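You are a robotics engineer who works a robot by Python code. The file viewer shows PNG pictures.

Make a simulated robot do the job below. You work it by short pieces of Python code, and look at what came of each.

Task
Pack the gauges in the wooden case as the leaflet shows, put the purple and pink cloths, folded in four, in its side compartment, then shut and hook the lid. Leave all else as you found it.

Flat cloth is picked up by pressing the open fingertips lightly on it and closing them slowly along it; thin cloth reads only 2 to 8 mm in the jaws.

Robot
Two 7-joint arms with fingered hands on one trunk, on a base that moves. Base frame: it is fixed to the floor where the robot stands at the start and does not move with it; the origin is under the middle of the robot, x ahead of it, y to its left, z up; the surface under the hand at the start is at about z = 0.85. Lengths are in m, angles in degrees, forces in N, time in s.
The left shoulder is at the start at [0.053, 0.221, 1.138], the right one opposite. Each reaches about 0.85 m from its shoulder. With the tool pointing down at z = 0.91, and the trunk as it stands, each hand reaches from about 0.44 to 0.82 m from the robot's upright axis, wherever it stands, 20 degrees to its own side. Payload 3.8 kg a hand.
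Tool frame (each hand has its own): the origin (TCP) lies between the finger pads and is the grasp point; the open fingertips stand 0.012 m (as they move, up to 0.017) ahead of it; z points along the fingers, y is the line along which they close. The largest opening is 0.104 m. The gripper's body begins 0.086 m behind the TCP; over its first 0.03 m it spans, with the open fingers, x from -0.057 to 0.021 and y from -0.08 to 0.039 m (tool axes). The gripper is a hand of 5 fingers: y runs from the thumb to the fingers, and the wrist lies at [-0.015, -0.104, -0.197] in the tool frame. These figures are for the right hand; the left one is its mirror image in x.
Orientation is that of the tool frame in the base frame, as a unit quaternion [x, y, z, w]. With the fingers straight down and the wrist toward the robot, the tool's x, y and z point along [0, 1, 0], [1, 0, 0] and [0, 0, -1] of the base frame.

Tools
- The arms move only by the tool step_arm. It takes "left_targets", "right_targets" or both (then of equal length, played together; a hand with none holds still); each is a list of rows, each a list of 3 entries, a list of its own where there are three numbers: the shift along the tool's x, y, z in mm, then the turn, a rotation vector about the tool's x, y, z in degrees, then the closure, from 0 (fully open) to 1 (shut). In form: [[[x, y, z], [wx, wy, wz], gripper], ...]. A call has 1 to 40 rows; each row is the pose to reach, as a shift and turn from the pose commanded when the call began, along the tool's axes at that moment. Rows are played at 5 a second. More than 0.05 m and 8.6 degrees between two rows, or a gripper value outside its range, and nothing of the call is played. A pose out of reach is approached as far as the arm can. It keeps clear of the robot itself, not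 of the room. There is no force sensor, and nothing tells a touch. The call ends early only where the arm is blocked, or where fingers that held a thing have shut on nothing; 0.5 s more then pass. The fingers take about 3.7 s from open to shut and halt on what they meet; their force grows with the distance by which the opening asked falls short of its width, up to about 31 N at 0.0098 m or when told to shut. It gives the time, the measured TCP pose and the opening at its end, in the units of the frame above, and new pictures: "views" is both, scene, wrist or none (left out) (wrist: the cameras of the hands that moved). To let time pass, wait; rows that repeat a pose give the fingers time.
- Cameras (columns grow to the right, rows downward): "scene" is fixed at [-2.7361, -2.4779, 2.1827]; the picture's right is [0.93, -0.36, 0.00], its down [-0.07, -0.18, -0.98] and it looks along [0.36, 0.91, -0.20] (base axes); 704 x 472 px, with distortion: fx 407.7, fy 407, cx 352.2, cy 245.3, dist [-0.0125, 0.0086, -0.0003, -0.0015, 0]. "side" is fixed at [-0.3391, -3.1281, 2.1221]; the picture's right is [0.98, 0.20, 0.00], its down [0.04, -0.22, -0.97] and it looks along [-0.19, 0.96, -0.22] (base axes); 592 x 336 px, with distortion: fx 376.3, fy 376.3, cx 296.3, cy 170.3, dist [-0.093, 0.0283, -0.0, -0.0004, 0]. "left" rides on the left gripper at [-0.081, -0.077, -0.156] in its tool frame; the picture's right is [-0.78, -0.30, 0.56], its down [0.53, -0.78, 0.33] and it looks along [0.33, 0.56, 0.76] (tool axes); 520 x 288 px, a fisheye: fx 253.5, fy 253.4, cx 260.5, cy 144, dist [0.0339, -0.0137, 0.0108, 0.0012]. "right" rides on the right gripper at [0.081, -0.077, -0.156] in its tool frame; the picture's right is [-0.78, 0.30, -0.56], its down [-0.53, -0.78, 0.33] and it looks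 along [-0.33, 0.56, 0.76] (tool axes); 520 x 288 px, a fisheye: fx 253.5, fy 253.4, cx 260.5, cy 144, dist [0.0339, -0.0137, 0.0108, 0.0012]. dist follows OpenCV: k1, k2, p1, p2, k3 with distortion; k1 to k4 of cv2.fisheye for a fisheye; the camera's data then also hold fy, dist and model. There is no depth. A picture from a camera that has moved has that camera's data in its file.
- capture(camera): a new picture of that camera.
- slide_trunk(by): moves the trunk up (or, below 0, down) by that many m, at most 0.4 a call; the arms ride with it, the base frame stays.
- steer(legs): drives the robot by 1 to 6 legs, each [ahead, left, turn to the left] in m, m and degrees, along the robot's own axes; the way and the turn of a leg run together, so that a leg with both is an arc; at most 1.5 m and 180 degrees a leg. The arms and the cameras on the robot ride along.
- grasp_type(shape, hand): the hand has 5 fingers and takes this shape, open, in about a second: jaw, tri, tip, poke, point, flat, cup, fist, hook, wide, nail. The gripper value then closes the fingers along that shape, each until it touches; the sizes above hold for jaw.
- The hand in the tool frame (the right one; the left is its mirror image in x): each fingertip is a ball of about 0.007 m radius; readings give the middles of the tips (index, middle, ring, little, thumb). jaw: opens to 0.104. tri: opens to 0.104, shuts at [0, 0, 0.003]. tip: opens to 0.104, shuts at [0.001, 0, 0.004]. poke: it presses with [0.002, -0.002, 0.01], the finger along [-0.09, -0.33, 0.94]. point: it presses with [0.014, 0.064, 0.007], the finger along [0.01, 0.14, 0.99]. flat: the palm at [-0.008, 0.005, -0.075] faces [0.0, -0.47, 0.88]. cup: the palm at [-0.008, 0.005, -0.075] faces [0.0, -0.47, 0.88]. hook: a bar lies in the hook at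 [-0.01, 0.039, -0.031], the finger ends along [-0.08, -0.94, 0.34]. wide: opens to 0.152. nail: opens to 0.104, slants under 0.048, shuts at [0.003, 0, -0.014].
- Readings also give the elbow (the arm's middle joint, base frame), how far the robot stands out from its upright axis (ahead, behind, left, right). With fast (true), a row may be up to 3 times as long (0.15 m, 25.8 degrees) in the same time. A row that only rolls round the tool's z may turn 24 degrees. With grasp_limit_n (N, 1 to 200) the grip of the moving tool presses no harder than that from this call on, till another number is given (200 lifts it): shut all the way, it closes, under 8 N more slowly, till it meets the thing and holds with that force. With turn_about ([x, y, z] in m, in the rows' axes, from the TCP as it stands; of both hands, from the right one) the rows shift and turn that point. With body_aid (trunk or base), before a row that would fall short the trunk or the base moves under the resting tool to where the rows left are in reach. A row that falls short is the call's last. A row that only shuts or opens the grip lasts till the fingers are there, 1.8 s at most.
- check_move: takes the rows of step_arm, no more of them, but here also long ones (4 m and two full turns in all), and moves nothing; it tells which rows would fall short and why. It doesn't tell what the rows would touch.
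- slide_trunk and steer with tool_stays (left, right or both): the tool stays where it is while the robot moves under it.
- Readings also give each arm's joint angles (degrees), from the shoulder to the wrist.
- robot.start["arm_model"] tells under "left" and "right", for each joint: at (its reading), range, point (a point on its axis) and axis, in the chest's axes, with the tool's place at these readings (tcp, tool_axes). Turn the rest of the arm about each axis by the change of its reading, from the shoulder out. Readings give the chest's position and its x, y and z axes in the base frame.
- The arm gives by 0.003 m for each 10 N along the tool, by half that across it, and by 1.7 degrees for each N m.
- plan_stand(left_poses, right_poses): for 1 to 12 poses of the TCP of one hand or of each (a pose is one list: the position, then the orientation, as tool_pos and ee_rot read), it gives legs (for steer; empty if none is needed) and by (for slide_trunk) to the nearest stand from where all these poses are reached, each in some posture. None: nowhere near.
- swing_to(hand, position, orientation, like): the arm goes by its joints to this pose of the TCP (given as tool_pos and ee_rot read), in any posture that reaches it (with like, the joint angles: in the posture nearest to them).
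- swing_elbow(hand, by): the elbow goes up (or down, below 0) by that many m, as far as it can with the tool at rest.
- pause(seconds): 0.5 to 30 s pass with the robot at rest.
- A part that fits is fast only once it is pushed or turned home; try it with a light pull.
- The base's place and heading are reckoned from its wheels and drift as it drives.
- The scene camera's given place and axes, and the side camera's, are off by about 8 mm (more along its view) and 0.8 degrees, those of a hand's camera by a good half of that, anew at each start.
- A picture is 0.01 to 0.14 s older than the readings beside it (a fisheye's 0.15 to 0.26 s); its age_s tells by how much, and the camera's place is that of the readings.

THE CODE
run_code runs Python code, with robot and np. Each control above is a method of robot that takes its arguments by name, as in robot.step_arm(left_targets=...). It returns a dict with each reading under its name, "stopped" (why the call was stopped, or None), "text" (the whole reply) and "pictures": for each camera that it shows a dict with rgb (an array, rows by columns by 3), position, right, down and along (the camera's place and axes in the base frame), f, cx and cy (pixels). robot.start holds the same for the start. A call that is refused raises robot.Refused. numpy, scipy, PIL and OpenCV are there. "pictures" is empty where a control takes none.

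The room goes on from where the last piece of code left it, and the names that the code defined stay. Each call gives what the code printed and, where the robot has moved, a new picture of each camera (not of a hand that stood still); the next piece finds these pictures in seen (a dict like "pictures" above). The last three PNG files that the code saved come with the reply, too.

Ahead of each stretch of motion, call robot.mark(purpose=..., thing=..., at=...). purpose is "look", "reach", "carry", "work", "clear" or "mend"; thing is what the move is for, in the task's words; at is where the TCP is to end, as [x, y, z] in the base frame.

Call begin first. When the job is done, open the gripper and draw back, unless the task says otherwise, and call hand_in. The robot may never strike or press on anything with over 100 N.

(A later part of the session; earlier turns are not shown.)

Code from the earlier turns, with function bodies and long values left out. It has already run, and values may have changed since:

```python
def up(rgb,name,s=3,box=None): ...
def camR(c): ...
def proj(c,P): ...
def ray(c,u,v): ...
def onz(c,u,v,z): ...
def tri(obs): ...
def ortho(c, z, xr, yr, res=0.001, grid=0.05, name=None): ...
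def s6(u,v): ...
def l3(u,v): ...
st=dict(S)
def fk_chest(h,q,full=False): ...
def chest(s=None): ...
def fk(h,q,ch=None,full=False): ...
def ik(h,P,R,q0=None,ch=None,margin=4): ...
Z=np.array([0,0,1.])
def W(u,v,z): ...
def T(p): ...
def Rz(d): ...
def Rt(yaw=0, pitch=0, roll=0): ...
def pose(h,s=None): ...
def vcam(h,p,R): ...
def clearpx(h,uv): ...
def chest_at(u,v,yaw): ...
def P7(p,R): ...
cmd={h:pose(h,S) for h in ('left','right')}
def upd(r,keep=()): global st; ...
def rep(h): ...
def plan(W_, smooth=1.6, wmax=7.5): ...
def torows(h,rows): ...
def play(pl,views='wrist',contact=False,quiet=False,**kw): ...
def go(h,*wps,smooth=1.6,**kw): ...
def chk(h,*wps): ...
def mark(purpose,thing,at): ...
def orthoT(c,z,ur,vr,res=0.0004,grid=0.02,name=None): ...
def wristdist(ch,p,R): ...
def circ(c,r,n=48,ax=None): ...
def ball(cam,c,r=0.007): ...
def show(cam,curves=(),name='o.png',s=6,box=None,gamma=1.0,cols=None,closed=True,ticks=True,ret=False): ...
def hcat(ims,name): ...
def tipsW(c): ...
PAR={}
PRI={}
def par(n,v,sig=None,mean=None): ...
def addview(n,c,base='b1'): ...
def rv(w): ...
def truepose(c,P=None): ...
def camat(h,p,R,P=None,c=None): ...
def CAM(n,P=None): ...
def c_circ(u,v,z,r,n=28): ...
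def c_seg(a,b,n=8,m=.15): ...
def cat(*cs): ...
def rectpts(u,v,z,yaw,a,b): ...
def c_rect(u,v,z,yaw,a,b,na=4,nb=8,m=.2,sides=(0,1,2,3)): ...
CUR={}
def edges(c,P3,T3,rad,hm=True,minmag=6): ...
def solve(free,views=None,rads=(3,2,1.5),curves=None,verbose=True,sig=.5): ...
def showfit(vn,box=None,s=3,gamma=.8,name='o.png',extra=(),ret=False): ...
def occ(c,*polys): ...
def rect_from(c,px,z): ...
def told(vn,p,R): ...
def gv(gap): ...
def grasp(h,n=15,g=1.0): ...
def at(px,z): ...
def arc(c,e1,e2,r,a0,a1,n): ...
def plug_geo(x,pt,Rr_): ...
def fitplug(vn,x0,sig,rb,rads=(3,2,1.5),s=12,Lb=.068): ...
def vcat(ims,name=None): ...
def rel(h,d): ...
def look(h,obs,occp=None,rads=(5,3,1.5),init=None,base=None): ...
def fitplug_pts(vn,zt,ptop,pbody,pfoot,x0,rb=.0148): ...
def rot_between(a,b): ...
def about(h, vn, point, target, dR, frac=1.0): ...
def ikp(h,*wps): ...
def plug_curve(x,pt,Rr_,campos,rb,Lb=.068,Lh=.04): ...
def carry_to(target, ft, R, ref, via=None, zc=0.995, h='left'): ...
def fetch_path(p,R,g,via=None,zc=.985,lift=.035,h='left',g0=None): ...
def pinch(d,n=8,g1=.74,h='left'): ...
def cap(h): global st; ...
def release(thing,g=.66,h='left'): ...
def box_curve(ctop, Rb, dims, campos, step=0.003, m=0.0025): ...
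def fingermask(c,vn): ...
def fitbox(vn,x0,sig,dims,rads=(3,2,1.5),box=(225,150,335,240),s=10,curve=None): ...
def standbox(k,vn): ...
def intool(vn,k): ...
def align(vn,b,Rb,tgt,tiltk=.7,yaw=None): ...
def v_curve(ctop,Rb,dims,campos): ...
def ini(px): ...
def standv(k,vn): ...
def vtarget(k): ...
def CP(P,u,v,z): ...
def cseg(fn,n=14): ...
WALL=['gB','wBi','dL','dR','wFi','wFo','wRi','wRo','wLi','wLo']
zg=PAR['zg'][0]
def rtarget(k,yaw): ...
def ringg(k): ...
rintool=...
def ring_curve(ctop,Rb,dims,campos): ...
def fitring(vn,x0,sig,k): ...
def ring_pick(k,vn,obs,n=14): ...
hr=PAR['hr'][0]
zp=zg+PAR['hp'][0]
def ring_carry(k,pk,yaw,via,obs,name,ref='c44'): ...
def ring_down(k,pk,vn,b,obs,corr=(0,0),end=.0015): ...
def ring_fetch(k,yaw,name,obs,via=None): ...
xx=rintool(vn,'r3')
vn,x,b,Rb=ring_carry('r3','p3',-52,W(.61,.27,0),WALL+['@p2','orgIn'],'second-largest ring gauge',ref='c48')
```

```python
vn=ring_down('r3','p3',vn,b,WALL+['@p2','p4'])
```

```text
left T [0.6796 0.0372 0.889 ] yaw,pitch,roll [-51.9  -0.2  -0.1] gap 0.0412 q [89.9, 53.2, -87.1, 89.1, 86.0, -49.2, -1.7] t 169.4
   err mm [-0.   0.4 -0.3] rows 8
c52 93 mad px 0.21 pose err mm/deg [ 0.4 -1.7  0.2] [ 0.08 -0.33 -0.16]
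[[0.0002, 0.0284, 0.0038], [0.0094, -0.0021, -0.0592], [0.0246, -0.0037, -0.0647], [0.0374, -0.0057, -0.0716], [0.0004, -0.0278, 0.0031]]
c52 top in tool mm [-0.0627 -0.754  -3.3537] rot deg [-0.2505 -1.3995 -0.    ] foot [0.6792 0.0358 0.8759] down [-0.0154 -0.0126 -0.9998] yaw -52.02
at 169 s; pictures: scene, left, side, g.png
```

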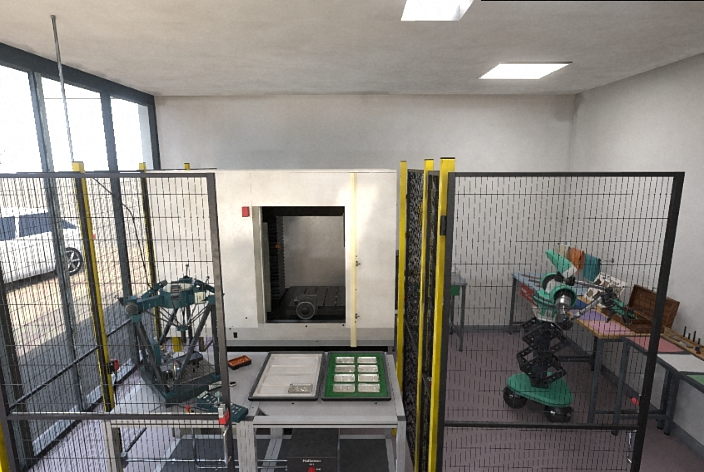

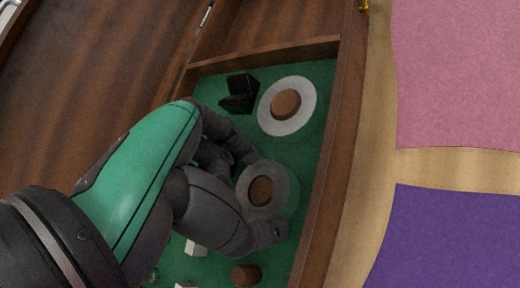

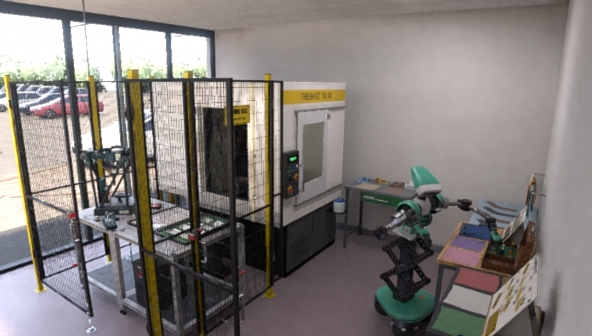

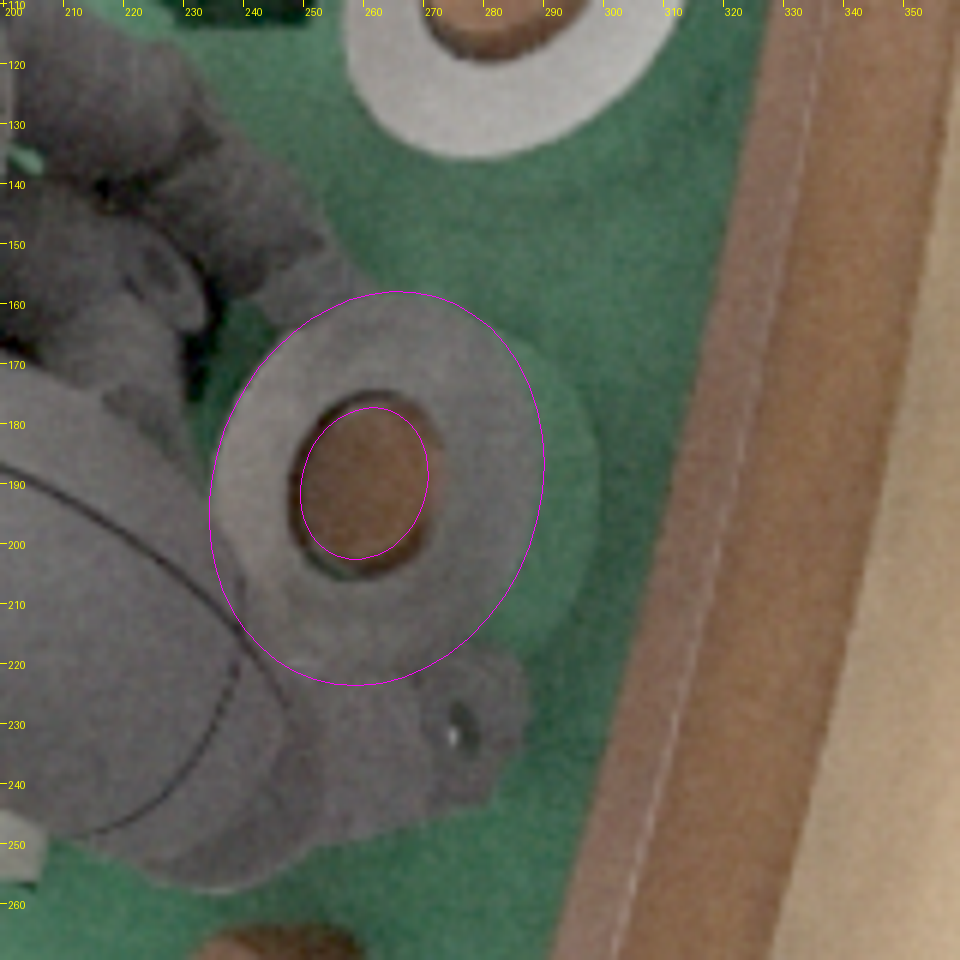

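```python
release('second-largest ring gauge',gv(2*PAR['r3'][2]+.009))
vn=ring_fetch('r2',-45,'third ring gauge',['mat','r1','r2'])
xx=rintool(vn,'r2')
if np.abs(xx[:2]).max()<.005 and -.007<xx[2]<.002:
    xg,b,Rb,im=ring_pick('r2',vn,['mat','r1'],n=12);im.save('g.png')
```

```text
rows 21 worst 0.0 q [ 102.  135. -103.  104.  121.  -64.  -72.]
left T [0.3953 0.501  0.8672] yaw,pitch,roll [-44.9   0.    0.1] gap 0.0673 q [100.6, 135.2, -102.8, 104.2, 121.3, -63.9, -72.2] t 175.5
   err mm [-1.6 -0.   1.9] rows 21
c53 97 mad px 0.14 pose err mm/deg [ 0.2 -1.4  0.2] [ 0.24 -0.02 -0.25]
[[0.0003, 0.0386, 0.0041], [0.0087, -0.0042, -0.0469], [0.0254, -0.0064, -0.0562], [0.0368, -0.0081, -0.062], [-0.0002, -0.0414, 0.0028]]
[ 0.0008 -0.0004 -0.0005 -0.0041  0.0033]
left T [0.3971 0.5006 0.866 ] yaw,pitch,roll [-44.8   0.3   0.2] gap 0.0356 q [100.9, 134.9, -103.2, 103.8, 121.5, -63.7, -72.4] t 178.1
   err mm [-0.8 -1.1  3.2] rows 2
[[-0.0004, 0.025, 0.0036], [0.0081, -0.0041, -0.0526], [0.0245, -0.0066, -0.0617], [0.0366, -0.0076, -0.0674], [0.0004, -0.0283, 0.003]]
c54 68 mad px 0.08 pose err mm/deg [ 0.2 -0.8 -1.9] [ 0.2  -0.02 -0.25]
[-0.0006 -0.0015 -0.0038 -0.0049 -0.0017]
c54 top in tool mm [-0.1661 -1.6708 -3.812 ] rot deg [ 0.0131 -0.2349 -0.    ] foot [0.396  0.5008 0.8513] down [ 0.0016 -0.0005 -1.    ] yaw -45.01
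at 178 s; pictures: scene, left, side, a.png, g.png
```

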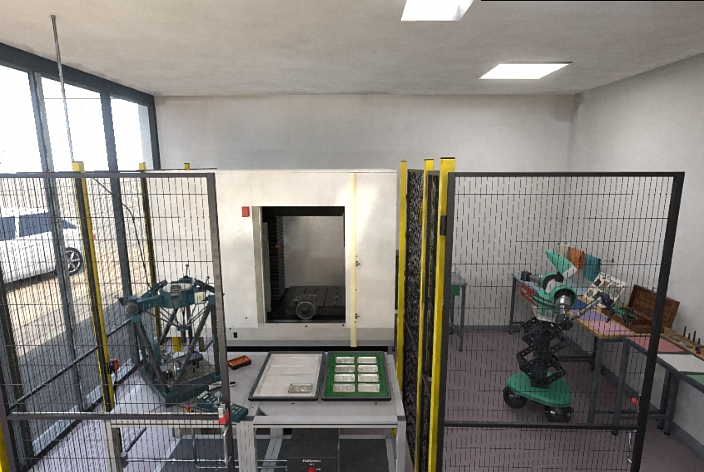

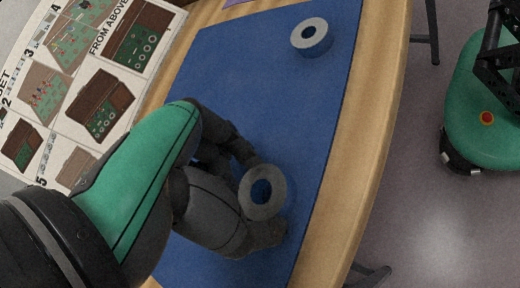

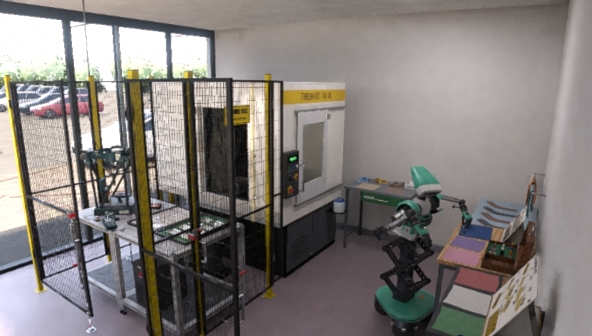

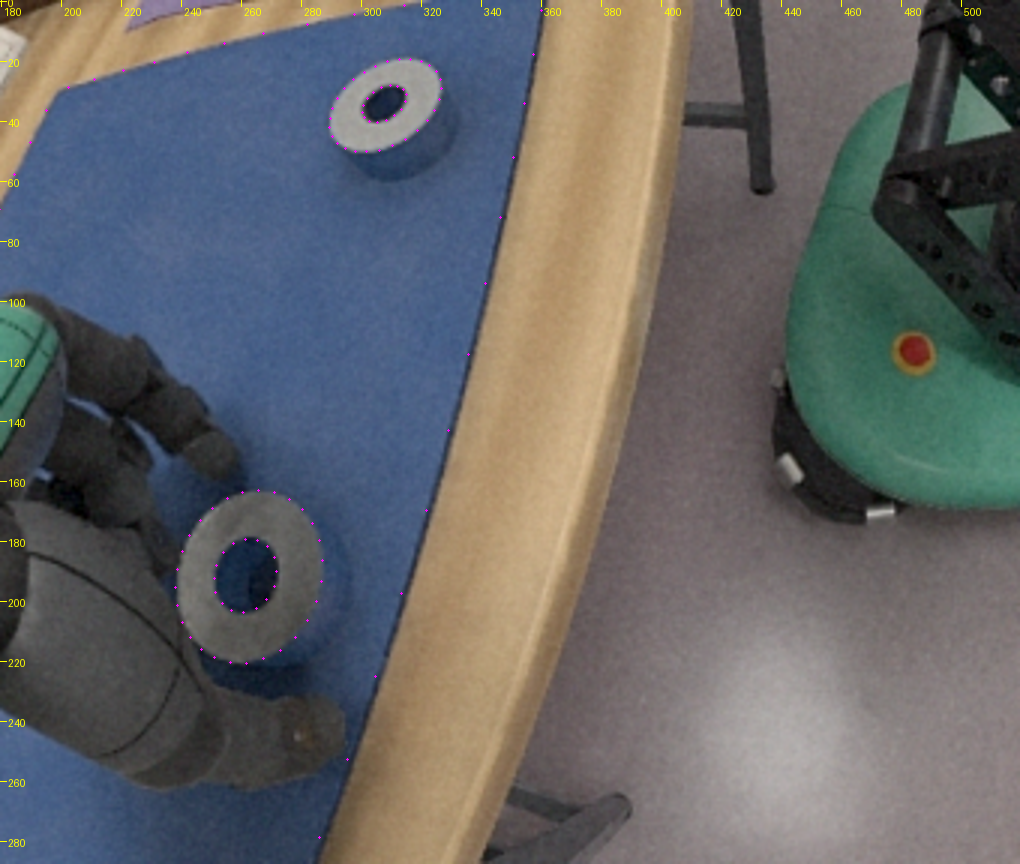

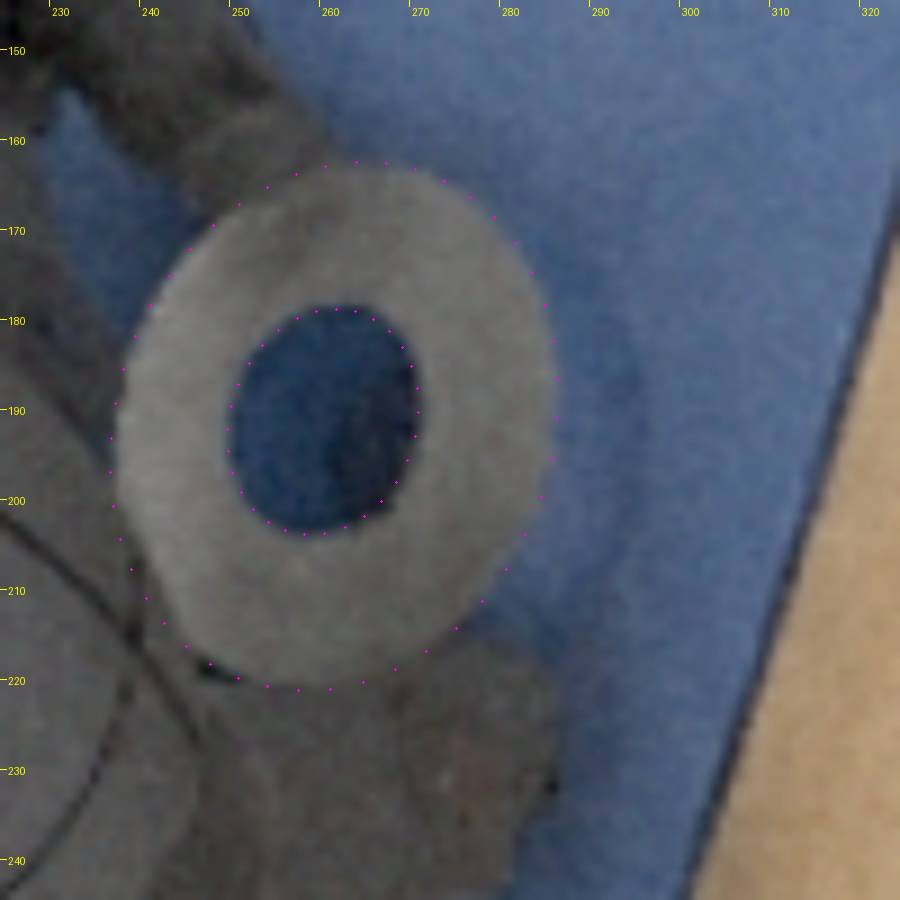

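```python
vn,x,b,Rb=ring_carry('r2','p2',-45,W(.58,.26,0),WALL+['@p1','p3','p4'],'third ring gauge',ref='c52')
```

```text
rows 21 worst 0.0 q [ 91.  63. -86.  94.  86. -51.   1.]
left T [0.6808 0.1039 0.9111] yaw,pitch,roll [-45.   -0.2   0. ] gap 0.0358 q [88.4, 62.8, -82.4, 93.9, 84.9, -52.2, 0.8] t 182.8
   err mm [-0.4  0.4 -0.6] rows 21
c55 121 mad px 0.16 pose err mm/deg [ 1.  -0.7 -0.2] [ 0.16 -0.2  -0.09]
[[-0.0006, 0.0244, 0.0039], [0.0072, -0.0021, -0.0595], [0.0249, -0.0041, -0.065], [0.037, -0.006, -0.0716], [-0.0011, -0.0281, 0.0027]]
c55 top in tool mm [-0.7361 -2.4908 -3.8282] rot deg [-0.2671  0.2034 -0.    ] foot [0.6796 0.1045 0.8981] down [ 0.0059  0.0063 -1.    ] yaw -45.08
offset [ 0.7245 -1.6624 -5.0492]
at 183 s; pictures: scene, left, side, g.png, h.png
```

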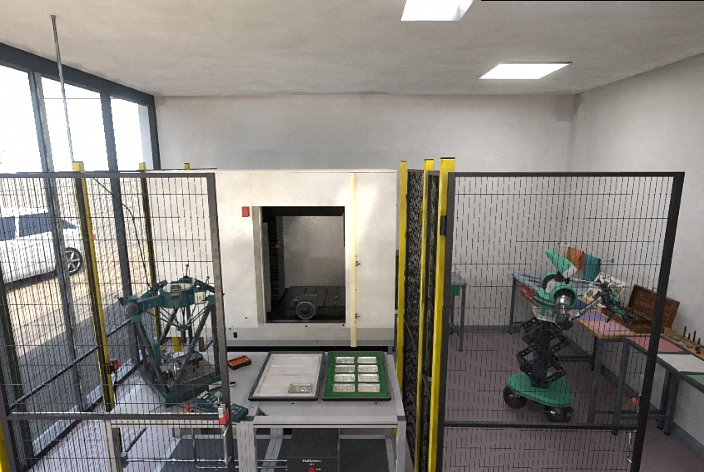

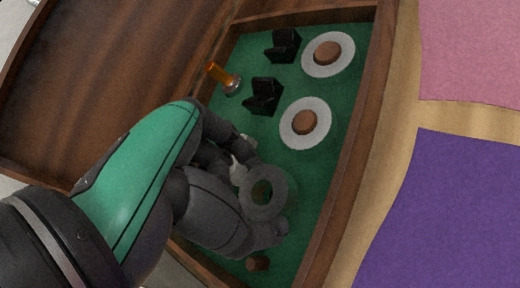

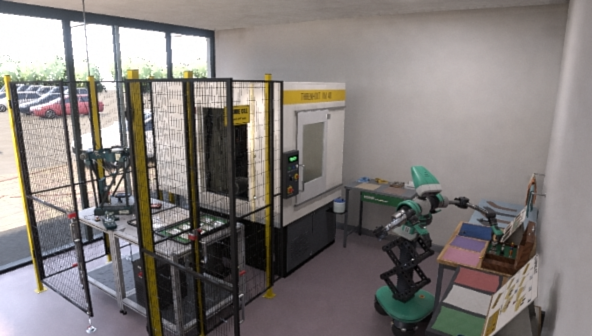

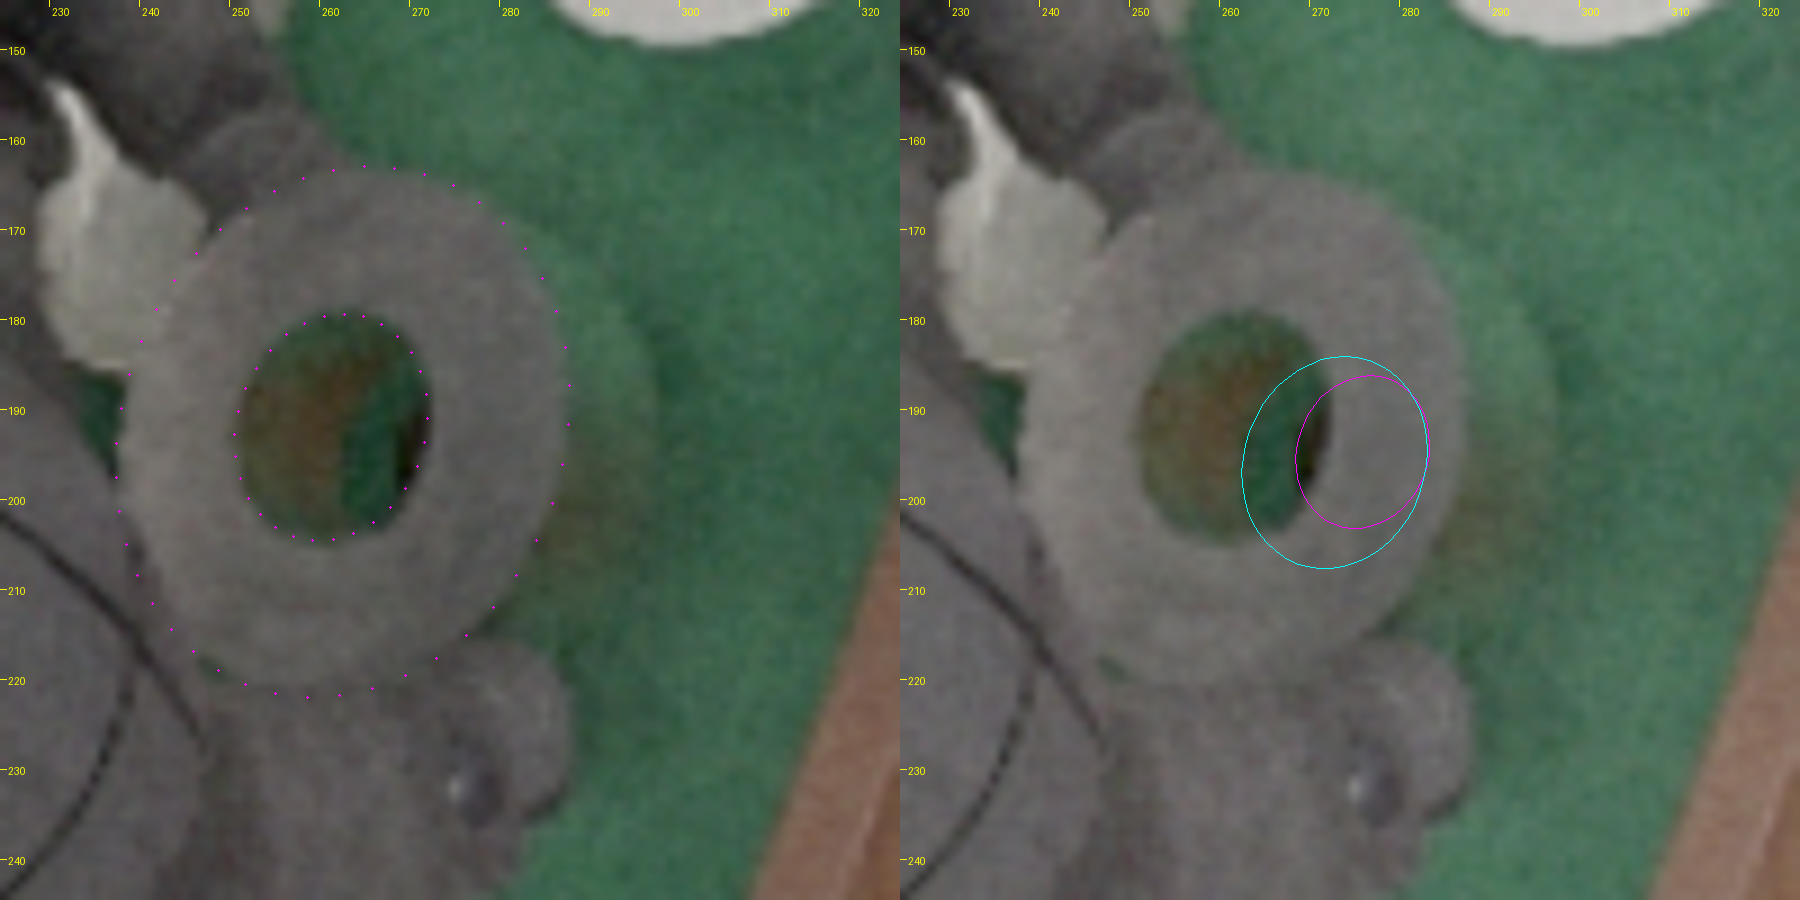

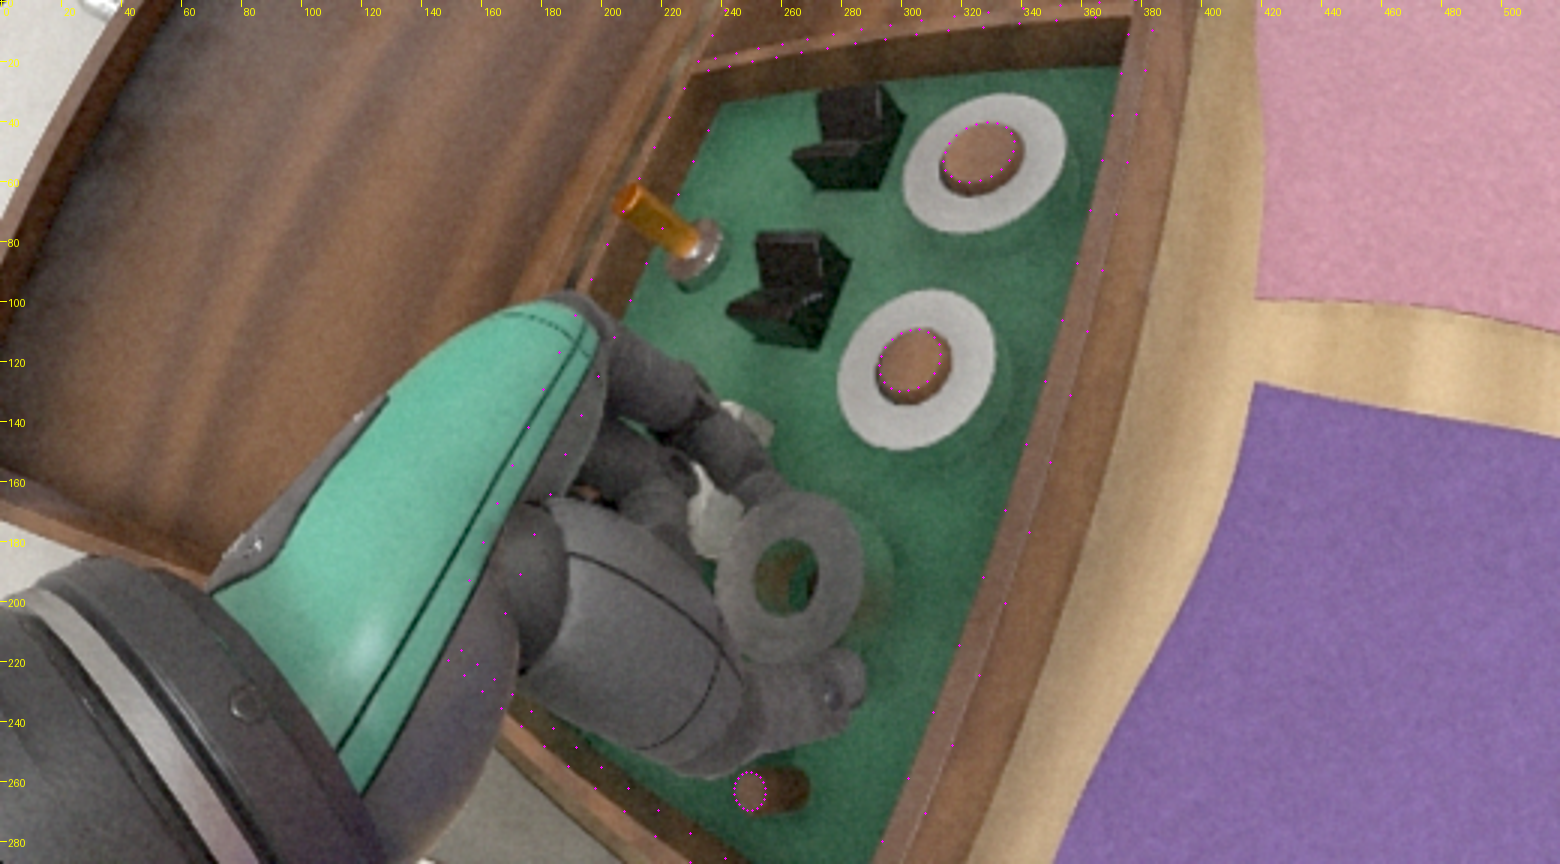

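```python
PAR['case'][2]=.198;PRI['case'][0][2]=.198
vn=ring_down('r2','p2',vn,b,WALL+['@p1','p3','p4'])
for yaw in (-45,-60,-35): print(yaw,ik('left',*rtarget('r1',yaw),q0=[100,135,-103,125,110,-50,-40]))
```

```text
left T [0.6817 0.1016 0.8883] yaw,pitch,roll [-45.   -0.2   0. ] gap 0.0358 q [86.1, 62.1, -83.0, 93.1, 83.6, -49.6, 0.8] t 184.6
   err mm [-0.3 -0.2  0.2] rows 8
c56 98 mad px 0.16 pose err mm/deg [ 0.3 -0.4  0.2] [ 0.16 -0.19 -0.04]
[[-0.0006, 0.0244, 0.0039], [0.0072, -0.0021, -0.0595], [0.0249, -0.0041, -0.065], [0.037, -0.006, -0.0716], [-0.0003, -0.0274, 0.0025]]
c56 top in tool mm [-0.41   -2.5201 -4.0199] rot deg [-1.0278  0.3836 -0.    ] foot [0.6801 0.1026 0.8759] down [ 0.0174 -0.0009 -0.9998] yaw -45.04
-45 (array([  98.3847,  136.5471, -105.3325,  131.2266,  106.3103,  -49.838 ,  -46.7129]), np.float64(1.837147738846121e-05), np.float64(8.045656288231181e-06))
-60 (array([ 101.6936,  132.1068, -106.0392,  125.8675,  112.8205,  -59.1608,  -62.1969]), np.float64(4.632053844700253e-05), np.float64(3.0063176791632264e-05))
-35 (array([  95.9902,  138.9427, -105.036 ,  134.9054,   99.4535,  -44.0883,  -33.7399]), np.float64(5.1989832469568715e-05), np.float64(3.1107233586888824e-05))
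at 185 s; pictures: scene, left, side, g.png
```

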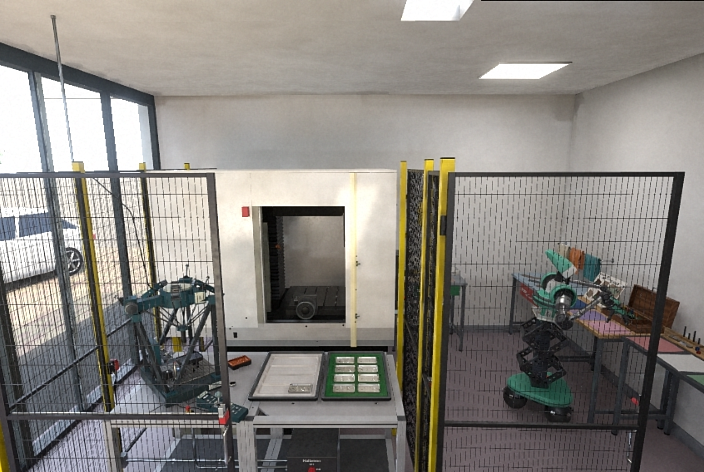

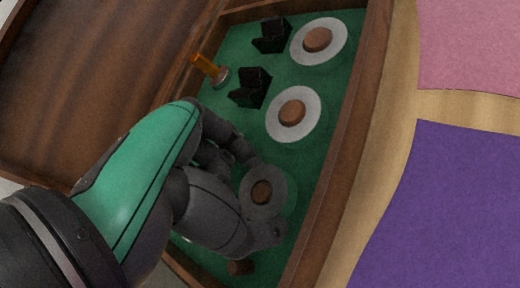

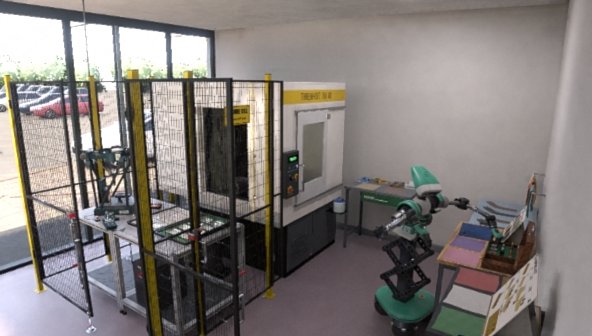

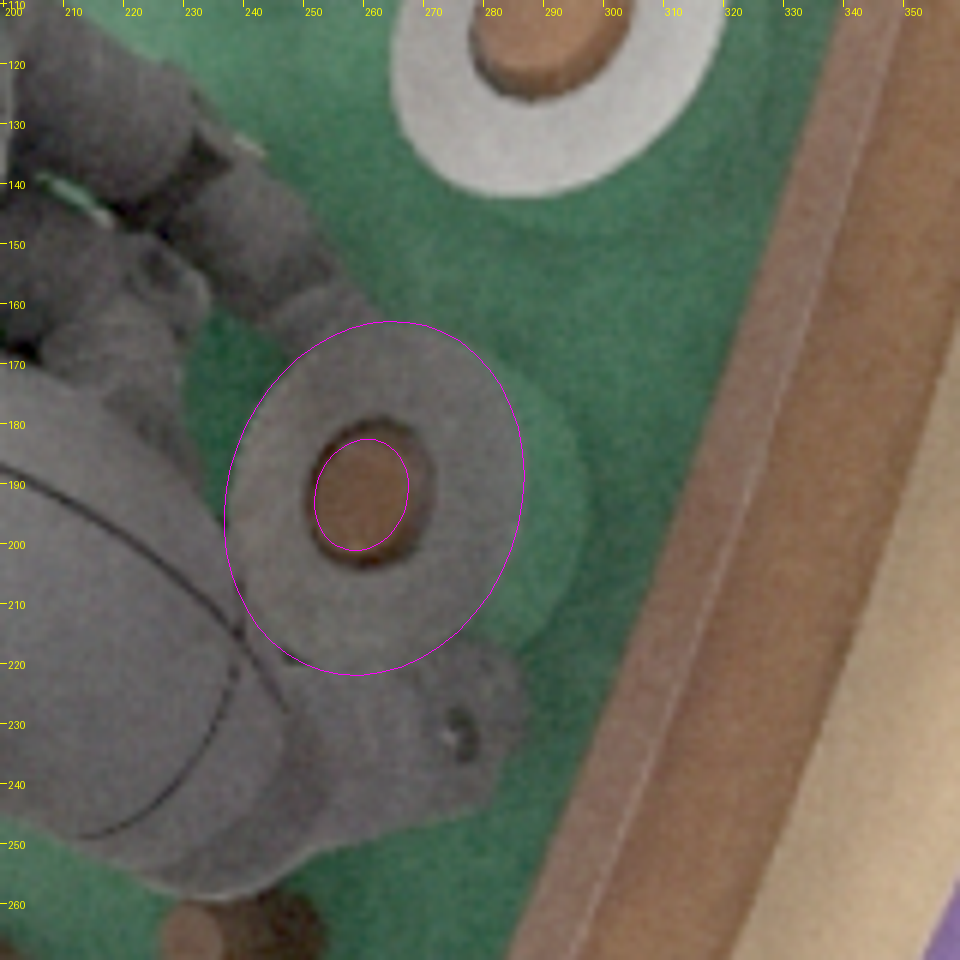

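```python
release('third ring gauge',gv(2*PAR['r2'][2]+.009))
vn=ring_fetch('r1',-35,'smallest ring gauge',['mat','r1'])
xx=rintool(vn,'r1')
if np.abs(xx[:2]).max()<.005 and -.007<xx[2]<.002:
    xg,b,Rb,im=ring_pick('r1',vn,['mat'],n=12);im.save('g.png')
```

```text
rows 17 worst 0.0 q [  92.  138. -103.  135.  102.  -41.  -35.]
left T [0.4043 0.3539 0.8668] yaw,pitch,roll [-35.1  -0.   -0.1] gap 0.0598 q [91.8, 138.7, -102.7, 135.0, 102.5, -41.8, -35.1] t 189.9
   err mm [-1.5 -0.1  1.5] rows 17
c57 49 mad px 0.15 pose err mm/deg [ 0.3 -1.3 -0.7] [ 0.06 -0.04 -0.14]
[[0.0001, 0.0364, 0.0039], [0.008, -0.0037, -0.0472], [0.0251, -0.0071, -0.0548], [0.0369, -0.0077, -0.0624], [-0.0001, -0.0374, 0.0032]]
[ 0.0005 -0.0002 -0.0018  0.0007  0.0011]
left T [0.4055 0.3535 0.8656] yaw,pitch,roll [-35.1  -0.   -0.1] gap 0.0338 q [91.8, 138.4, -102.8, 134.8, 102.3, -41.6, -35.0] t 192.0
   err mm [-1.2 -0.8  1.5] rows 2
[[-0.0004, 0.0218, 0.0032], [0.0076, -0.0037, -0.0527], [0.0244, -0.0069, -0.0594], [0.0366, -0.0069, -0.0658], [0.0002, -0.0244, 0.0036]]
c58 16 mad px 0.11 pose err mm/deg [ 0.7 -0.2  0.4] [-0.01 -0.05 -0.18]
[-0.0011 -0.0011 -0.0019  0.0013 -0.0001]
c58 top in tool mm [ 1.4047 -0.6942 -2.0166] rot deg [-0.1188  0.1512  0.    ] foot [0.4065 0.3549 0.8514] down [ 0.0025 -0.0002 -1.    ] yaw -35.25
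at 192 s; pictures: scene, left, side, a.png, g.png
```

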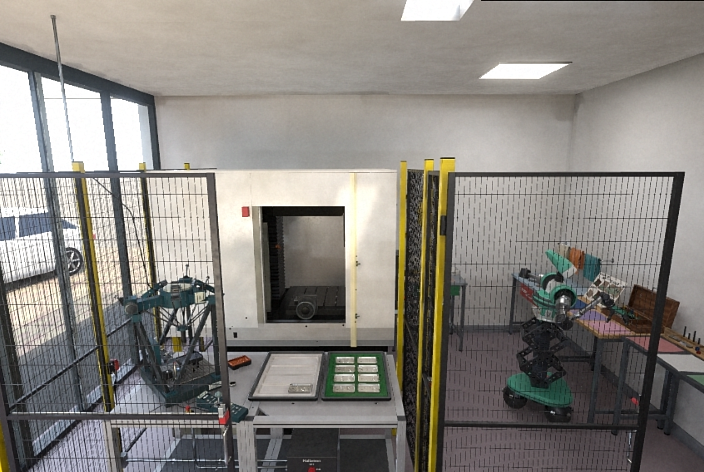

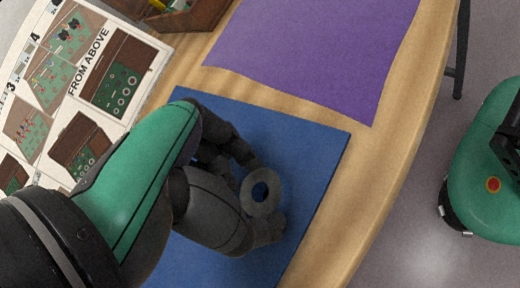

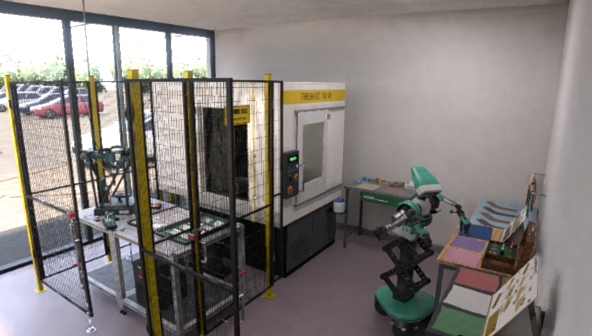

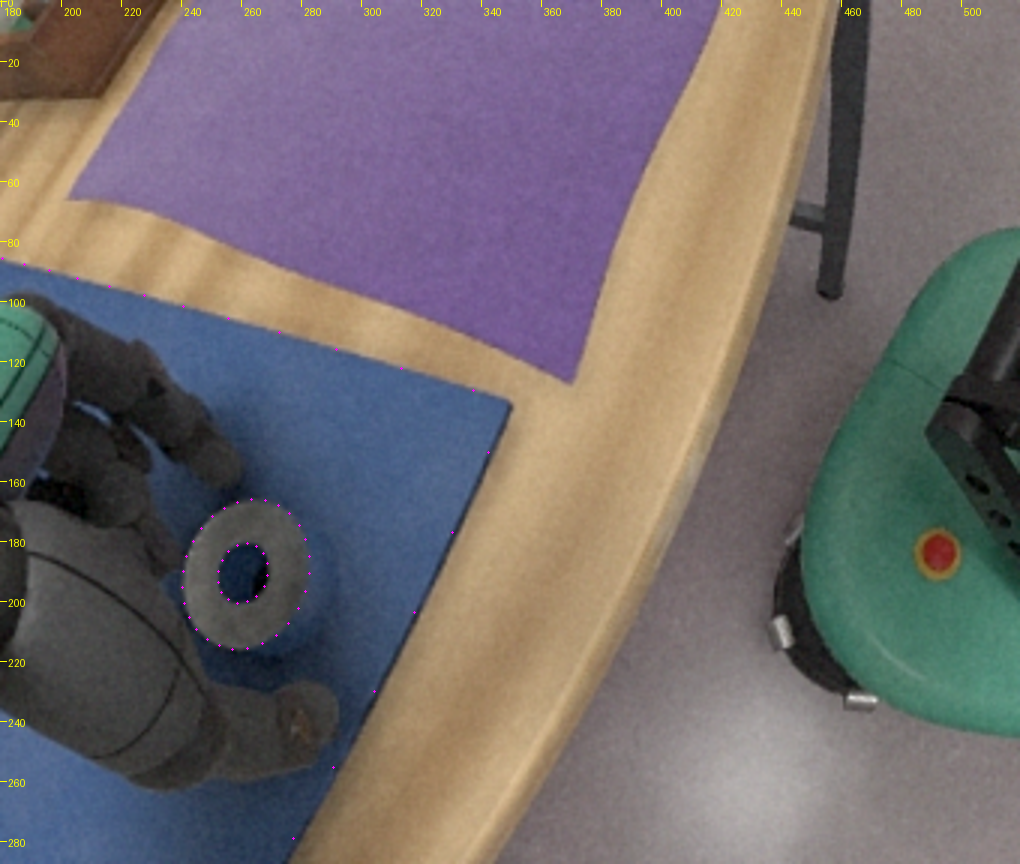

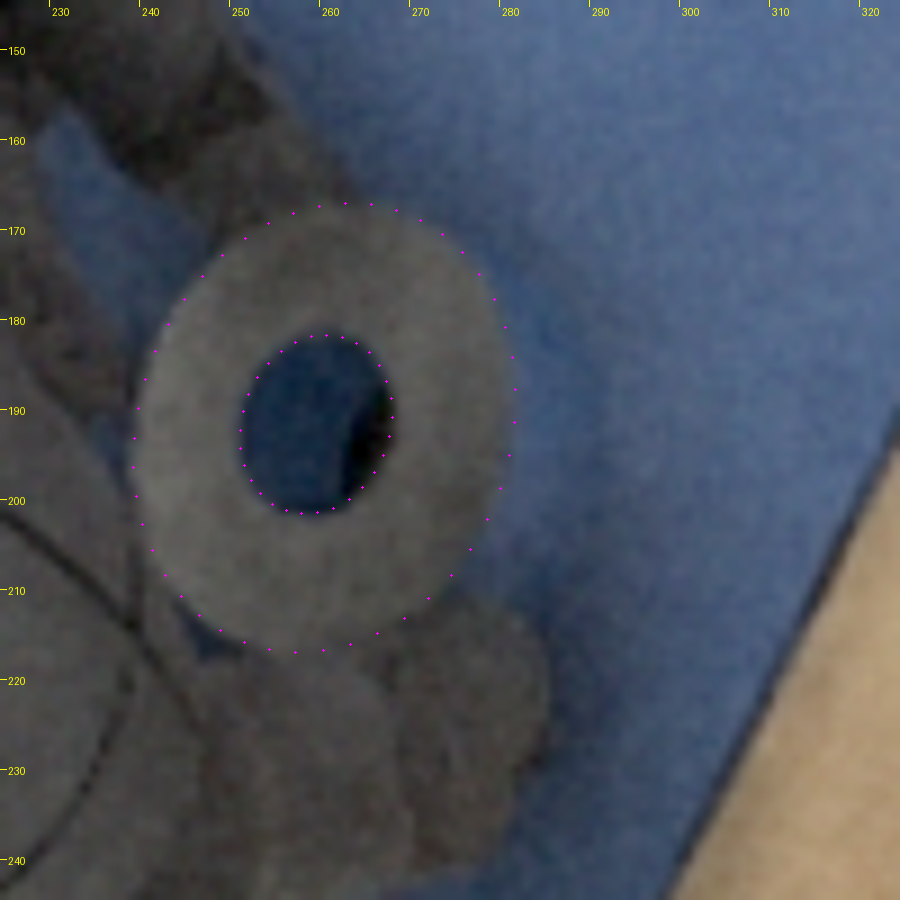

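```python
xg,b,Rb,im=fitring('c58',[xg[0],xg[1],-.0032,0,0,0],[.002,.002,.0001,.01,.01],'r1')
vn,x,b,Rb=ring_carry('r1','p1',-23,W(.58,.24,0),WALL+['p2','p3','p4','orgIn'],'smallest ring gauge',ref='c56')
```

```text
c58 top in tool mm [ 0.8581 -1.2702 -3.2016] rot deg [-0.0727  0.0095 -0.    ] foot [0.4057 0.3548 0.8526] down [ 0.0004 -0.0017 -1.    ] yaw -35.25
rows 17 worst 0.0 q [ 87.  71. -81. 101.  70. -55.  27.]
left T [0.6812 0.1639 0.9128] yaw,pitch,roll [-22.8  -0.1   0.3] gap 0.0317 q [84.9, 70.5, -79.0, 101.2, 69.0, -55.5, 27.3] t 195.8
   err mm [-0.6  0.5  0.5] rows 17
c59 116 mad px 0.2 pose err mm/deg [ 1.1  0.3 -0.6] [-0.02 -0.22 -0.02]
[[-0.0004, 0.0218, 0.0032], [0.0079, -0.0012, -0.0586], [0.025, -0.0041, -0.0646], [0.0369, -0.006, -0.0712], [0.0002, -0.0244, 0.0036]]
c59 top in tool mm [ 0.3472 -1.8019 -3.2003] rot deg [-0.2968 -0.1615 -0.    ] foot [0.6809 0.1652 0.8988] down [ 0.0074  0.0022 -1.    ] yaw -22.87
offset [ 0.3727 -0.9431 -5.7083]
at 196 s; pictures: scene, left, side, g.png, h.png
```

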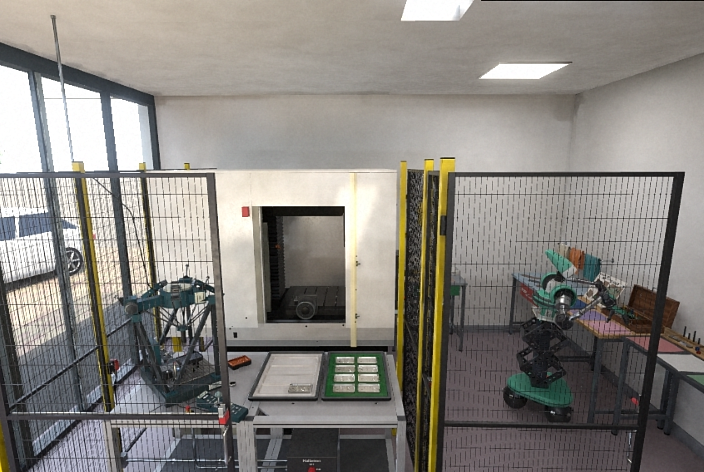

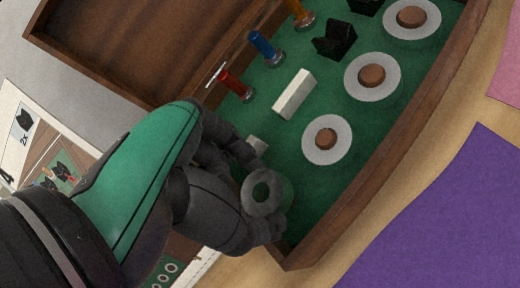

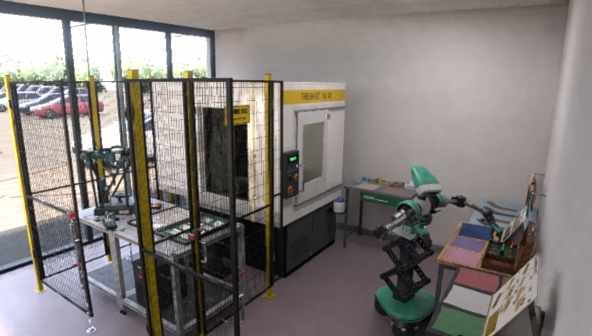

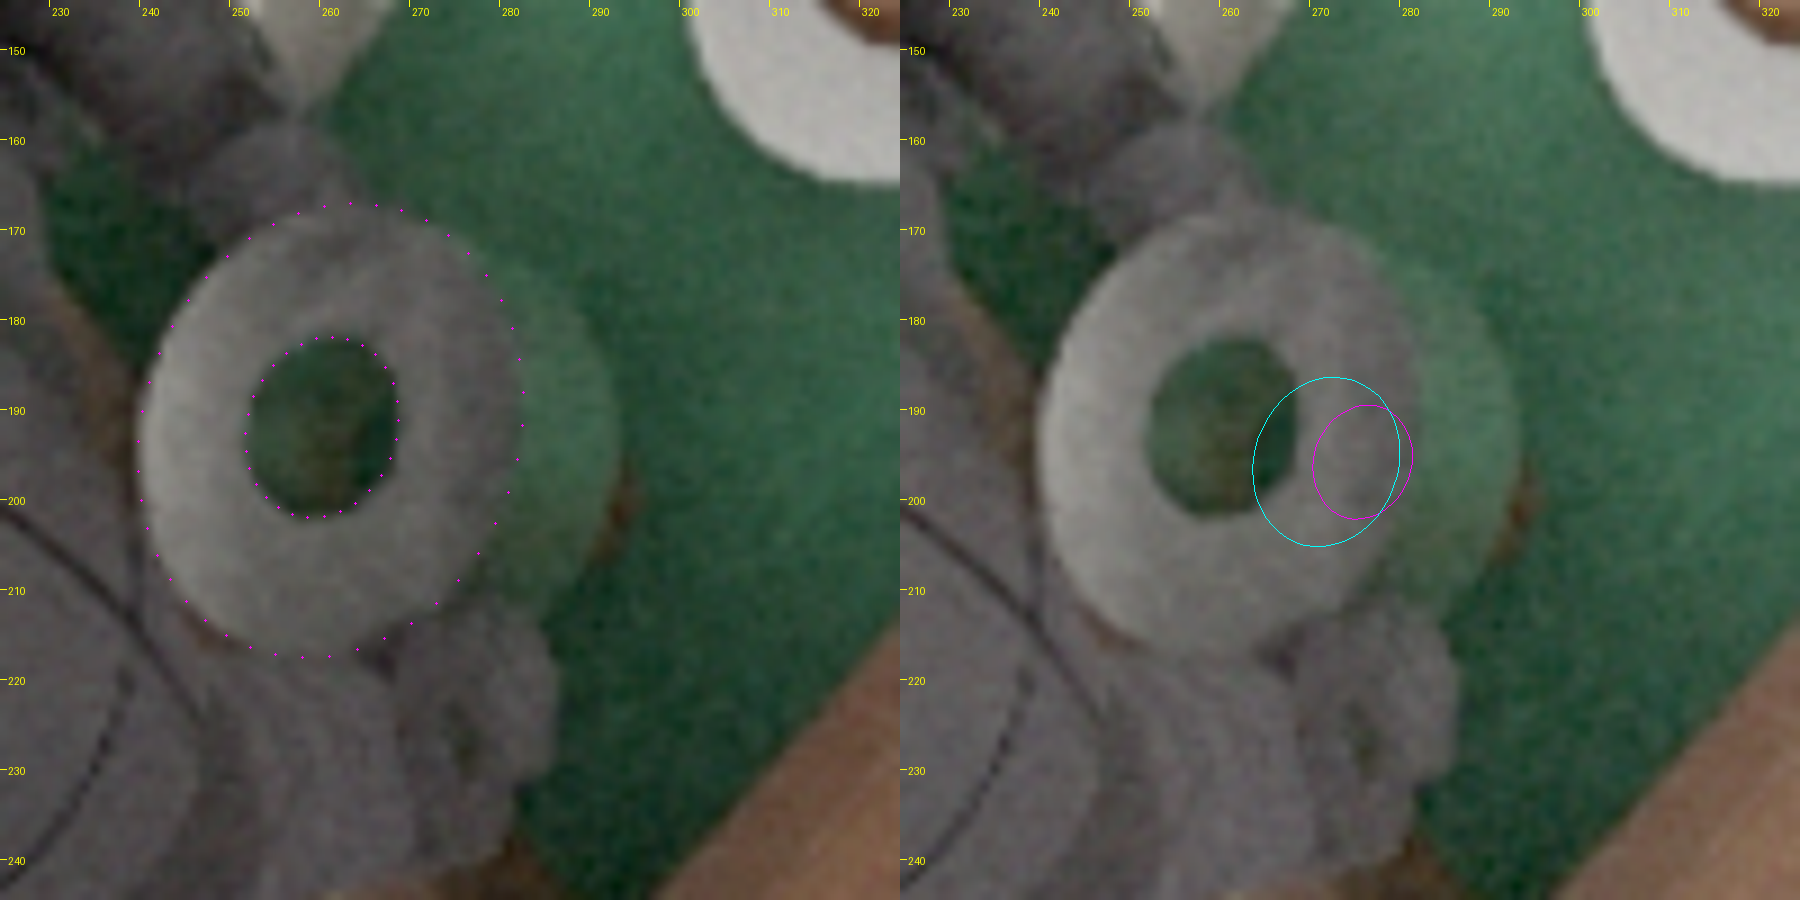

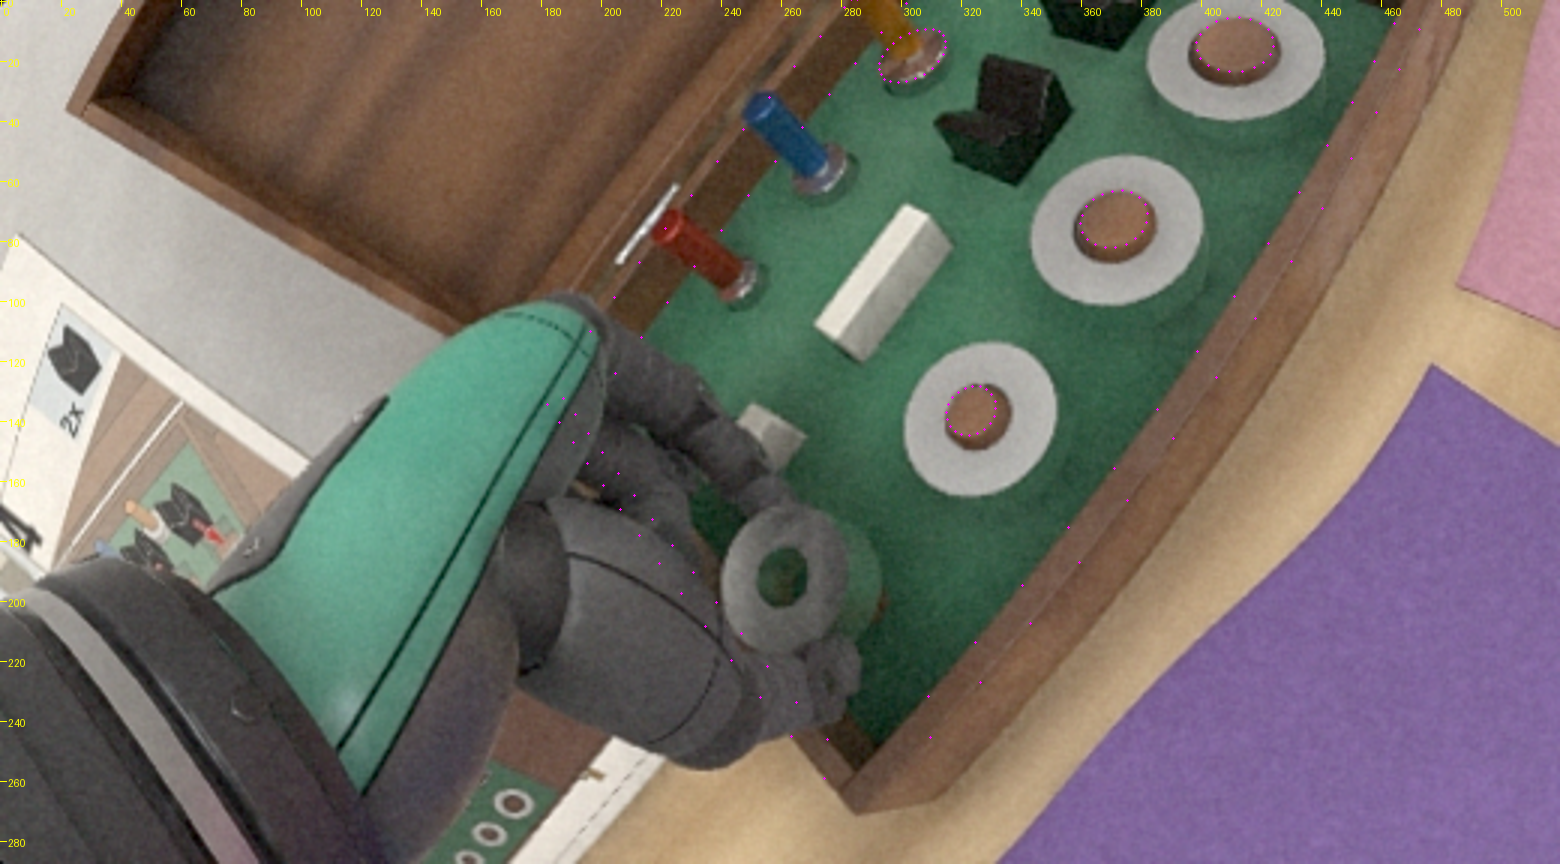

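```python
vn=ring_down('r1','p1',vn,b,WALL+['p2','p3','p4'],end=.002)
```

```text
left T [0.6814 0.1632 0.8884] yaw,pitch,roll [-22.8  -0.1   0.3] gap 0.0315 q [82.3, 70.0, -79.8, 100.6, 66.9, -52.6, 28.3] t 197.9
   err mm [-0.8  0.8 -0.1] rows 8
c60 76 mad px 0.19 pose err mm/deg [ 0.4 -0.3 -0.4] [ 0.14 -0.19 -0.12]
[[-0.0004, 0.0218, 0.0032], [0.0079, -0.0012, -0.0586], [0.025, -0.0041, -0.0646], [0.0369, -0.006, -0.0712], [0.0002, -0.0244, 0.0036]]
c60 top in tool mm [ 0.0263 -1.9835 -3.9766] rot deg [-0.5892  1.5034 -0.    ] foot [0.6803 0.1642 0.8754] down [ 0.022   0.0292 -0.9993] yaw -22.97
at 198 s; pictures: scene, left, side, g.png
```

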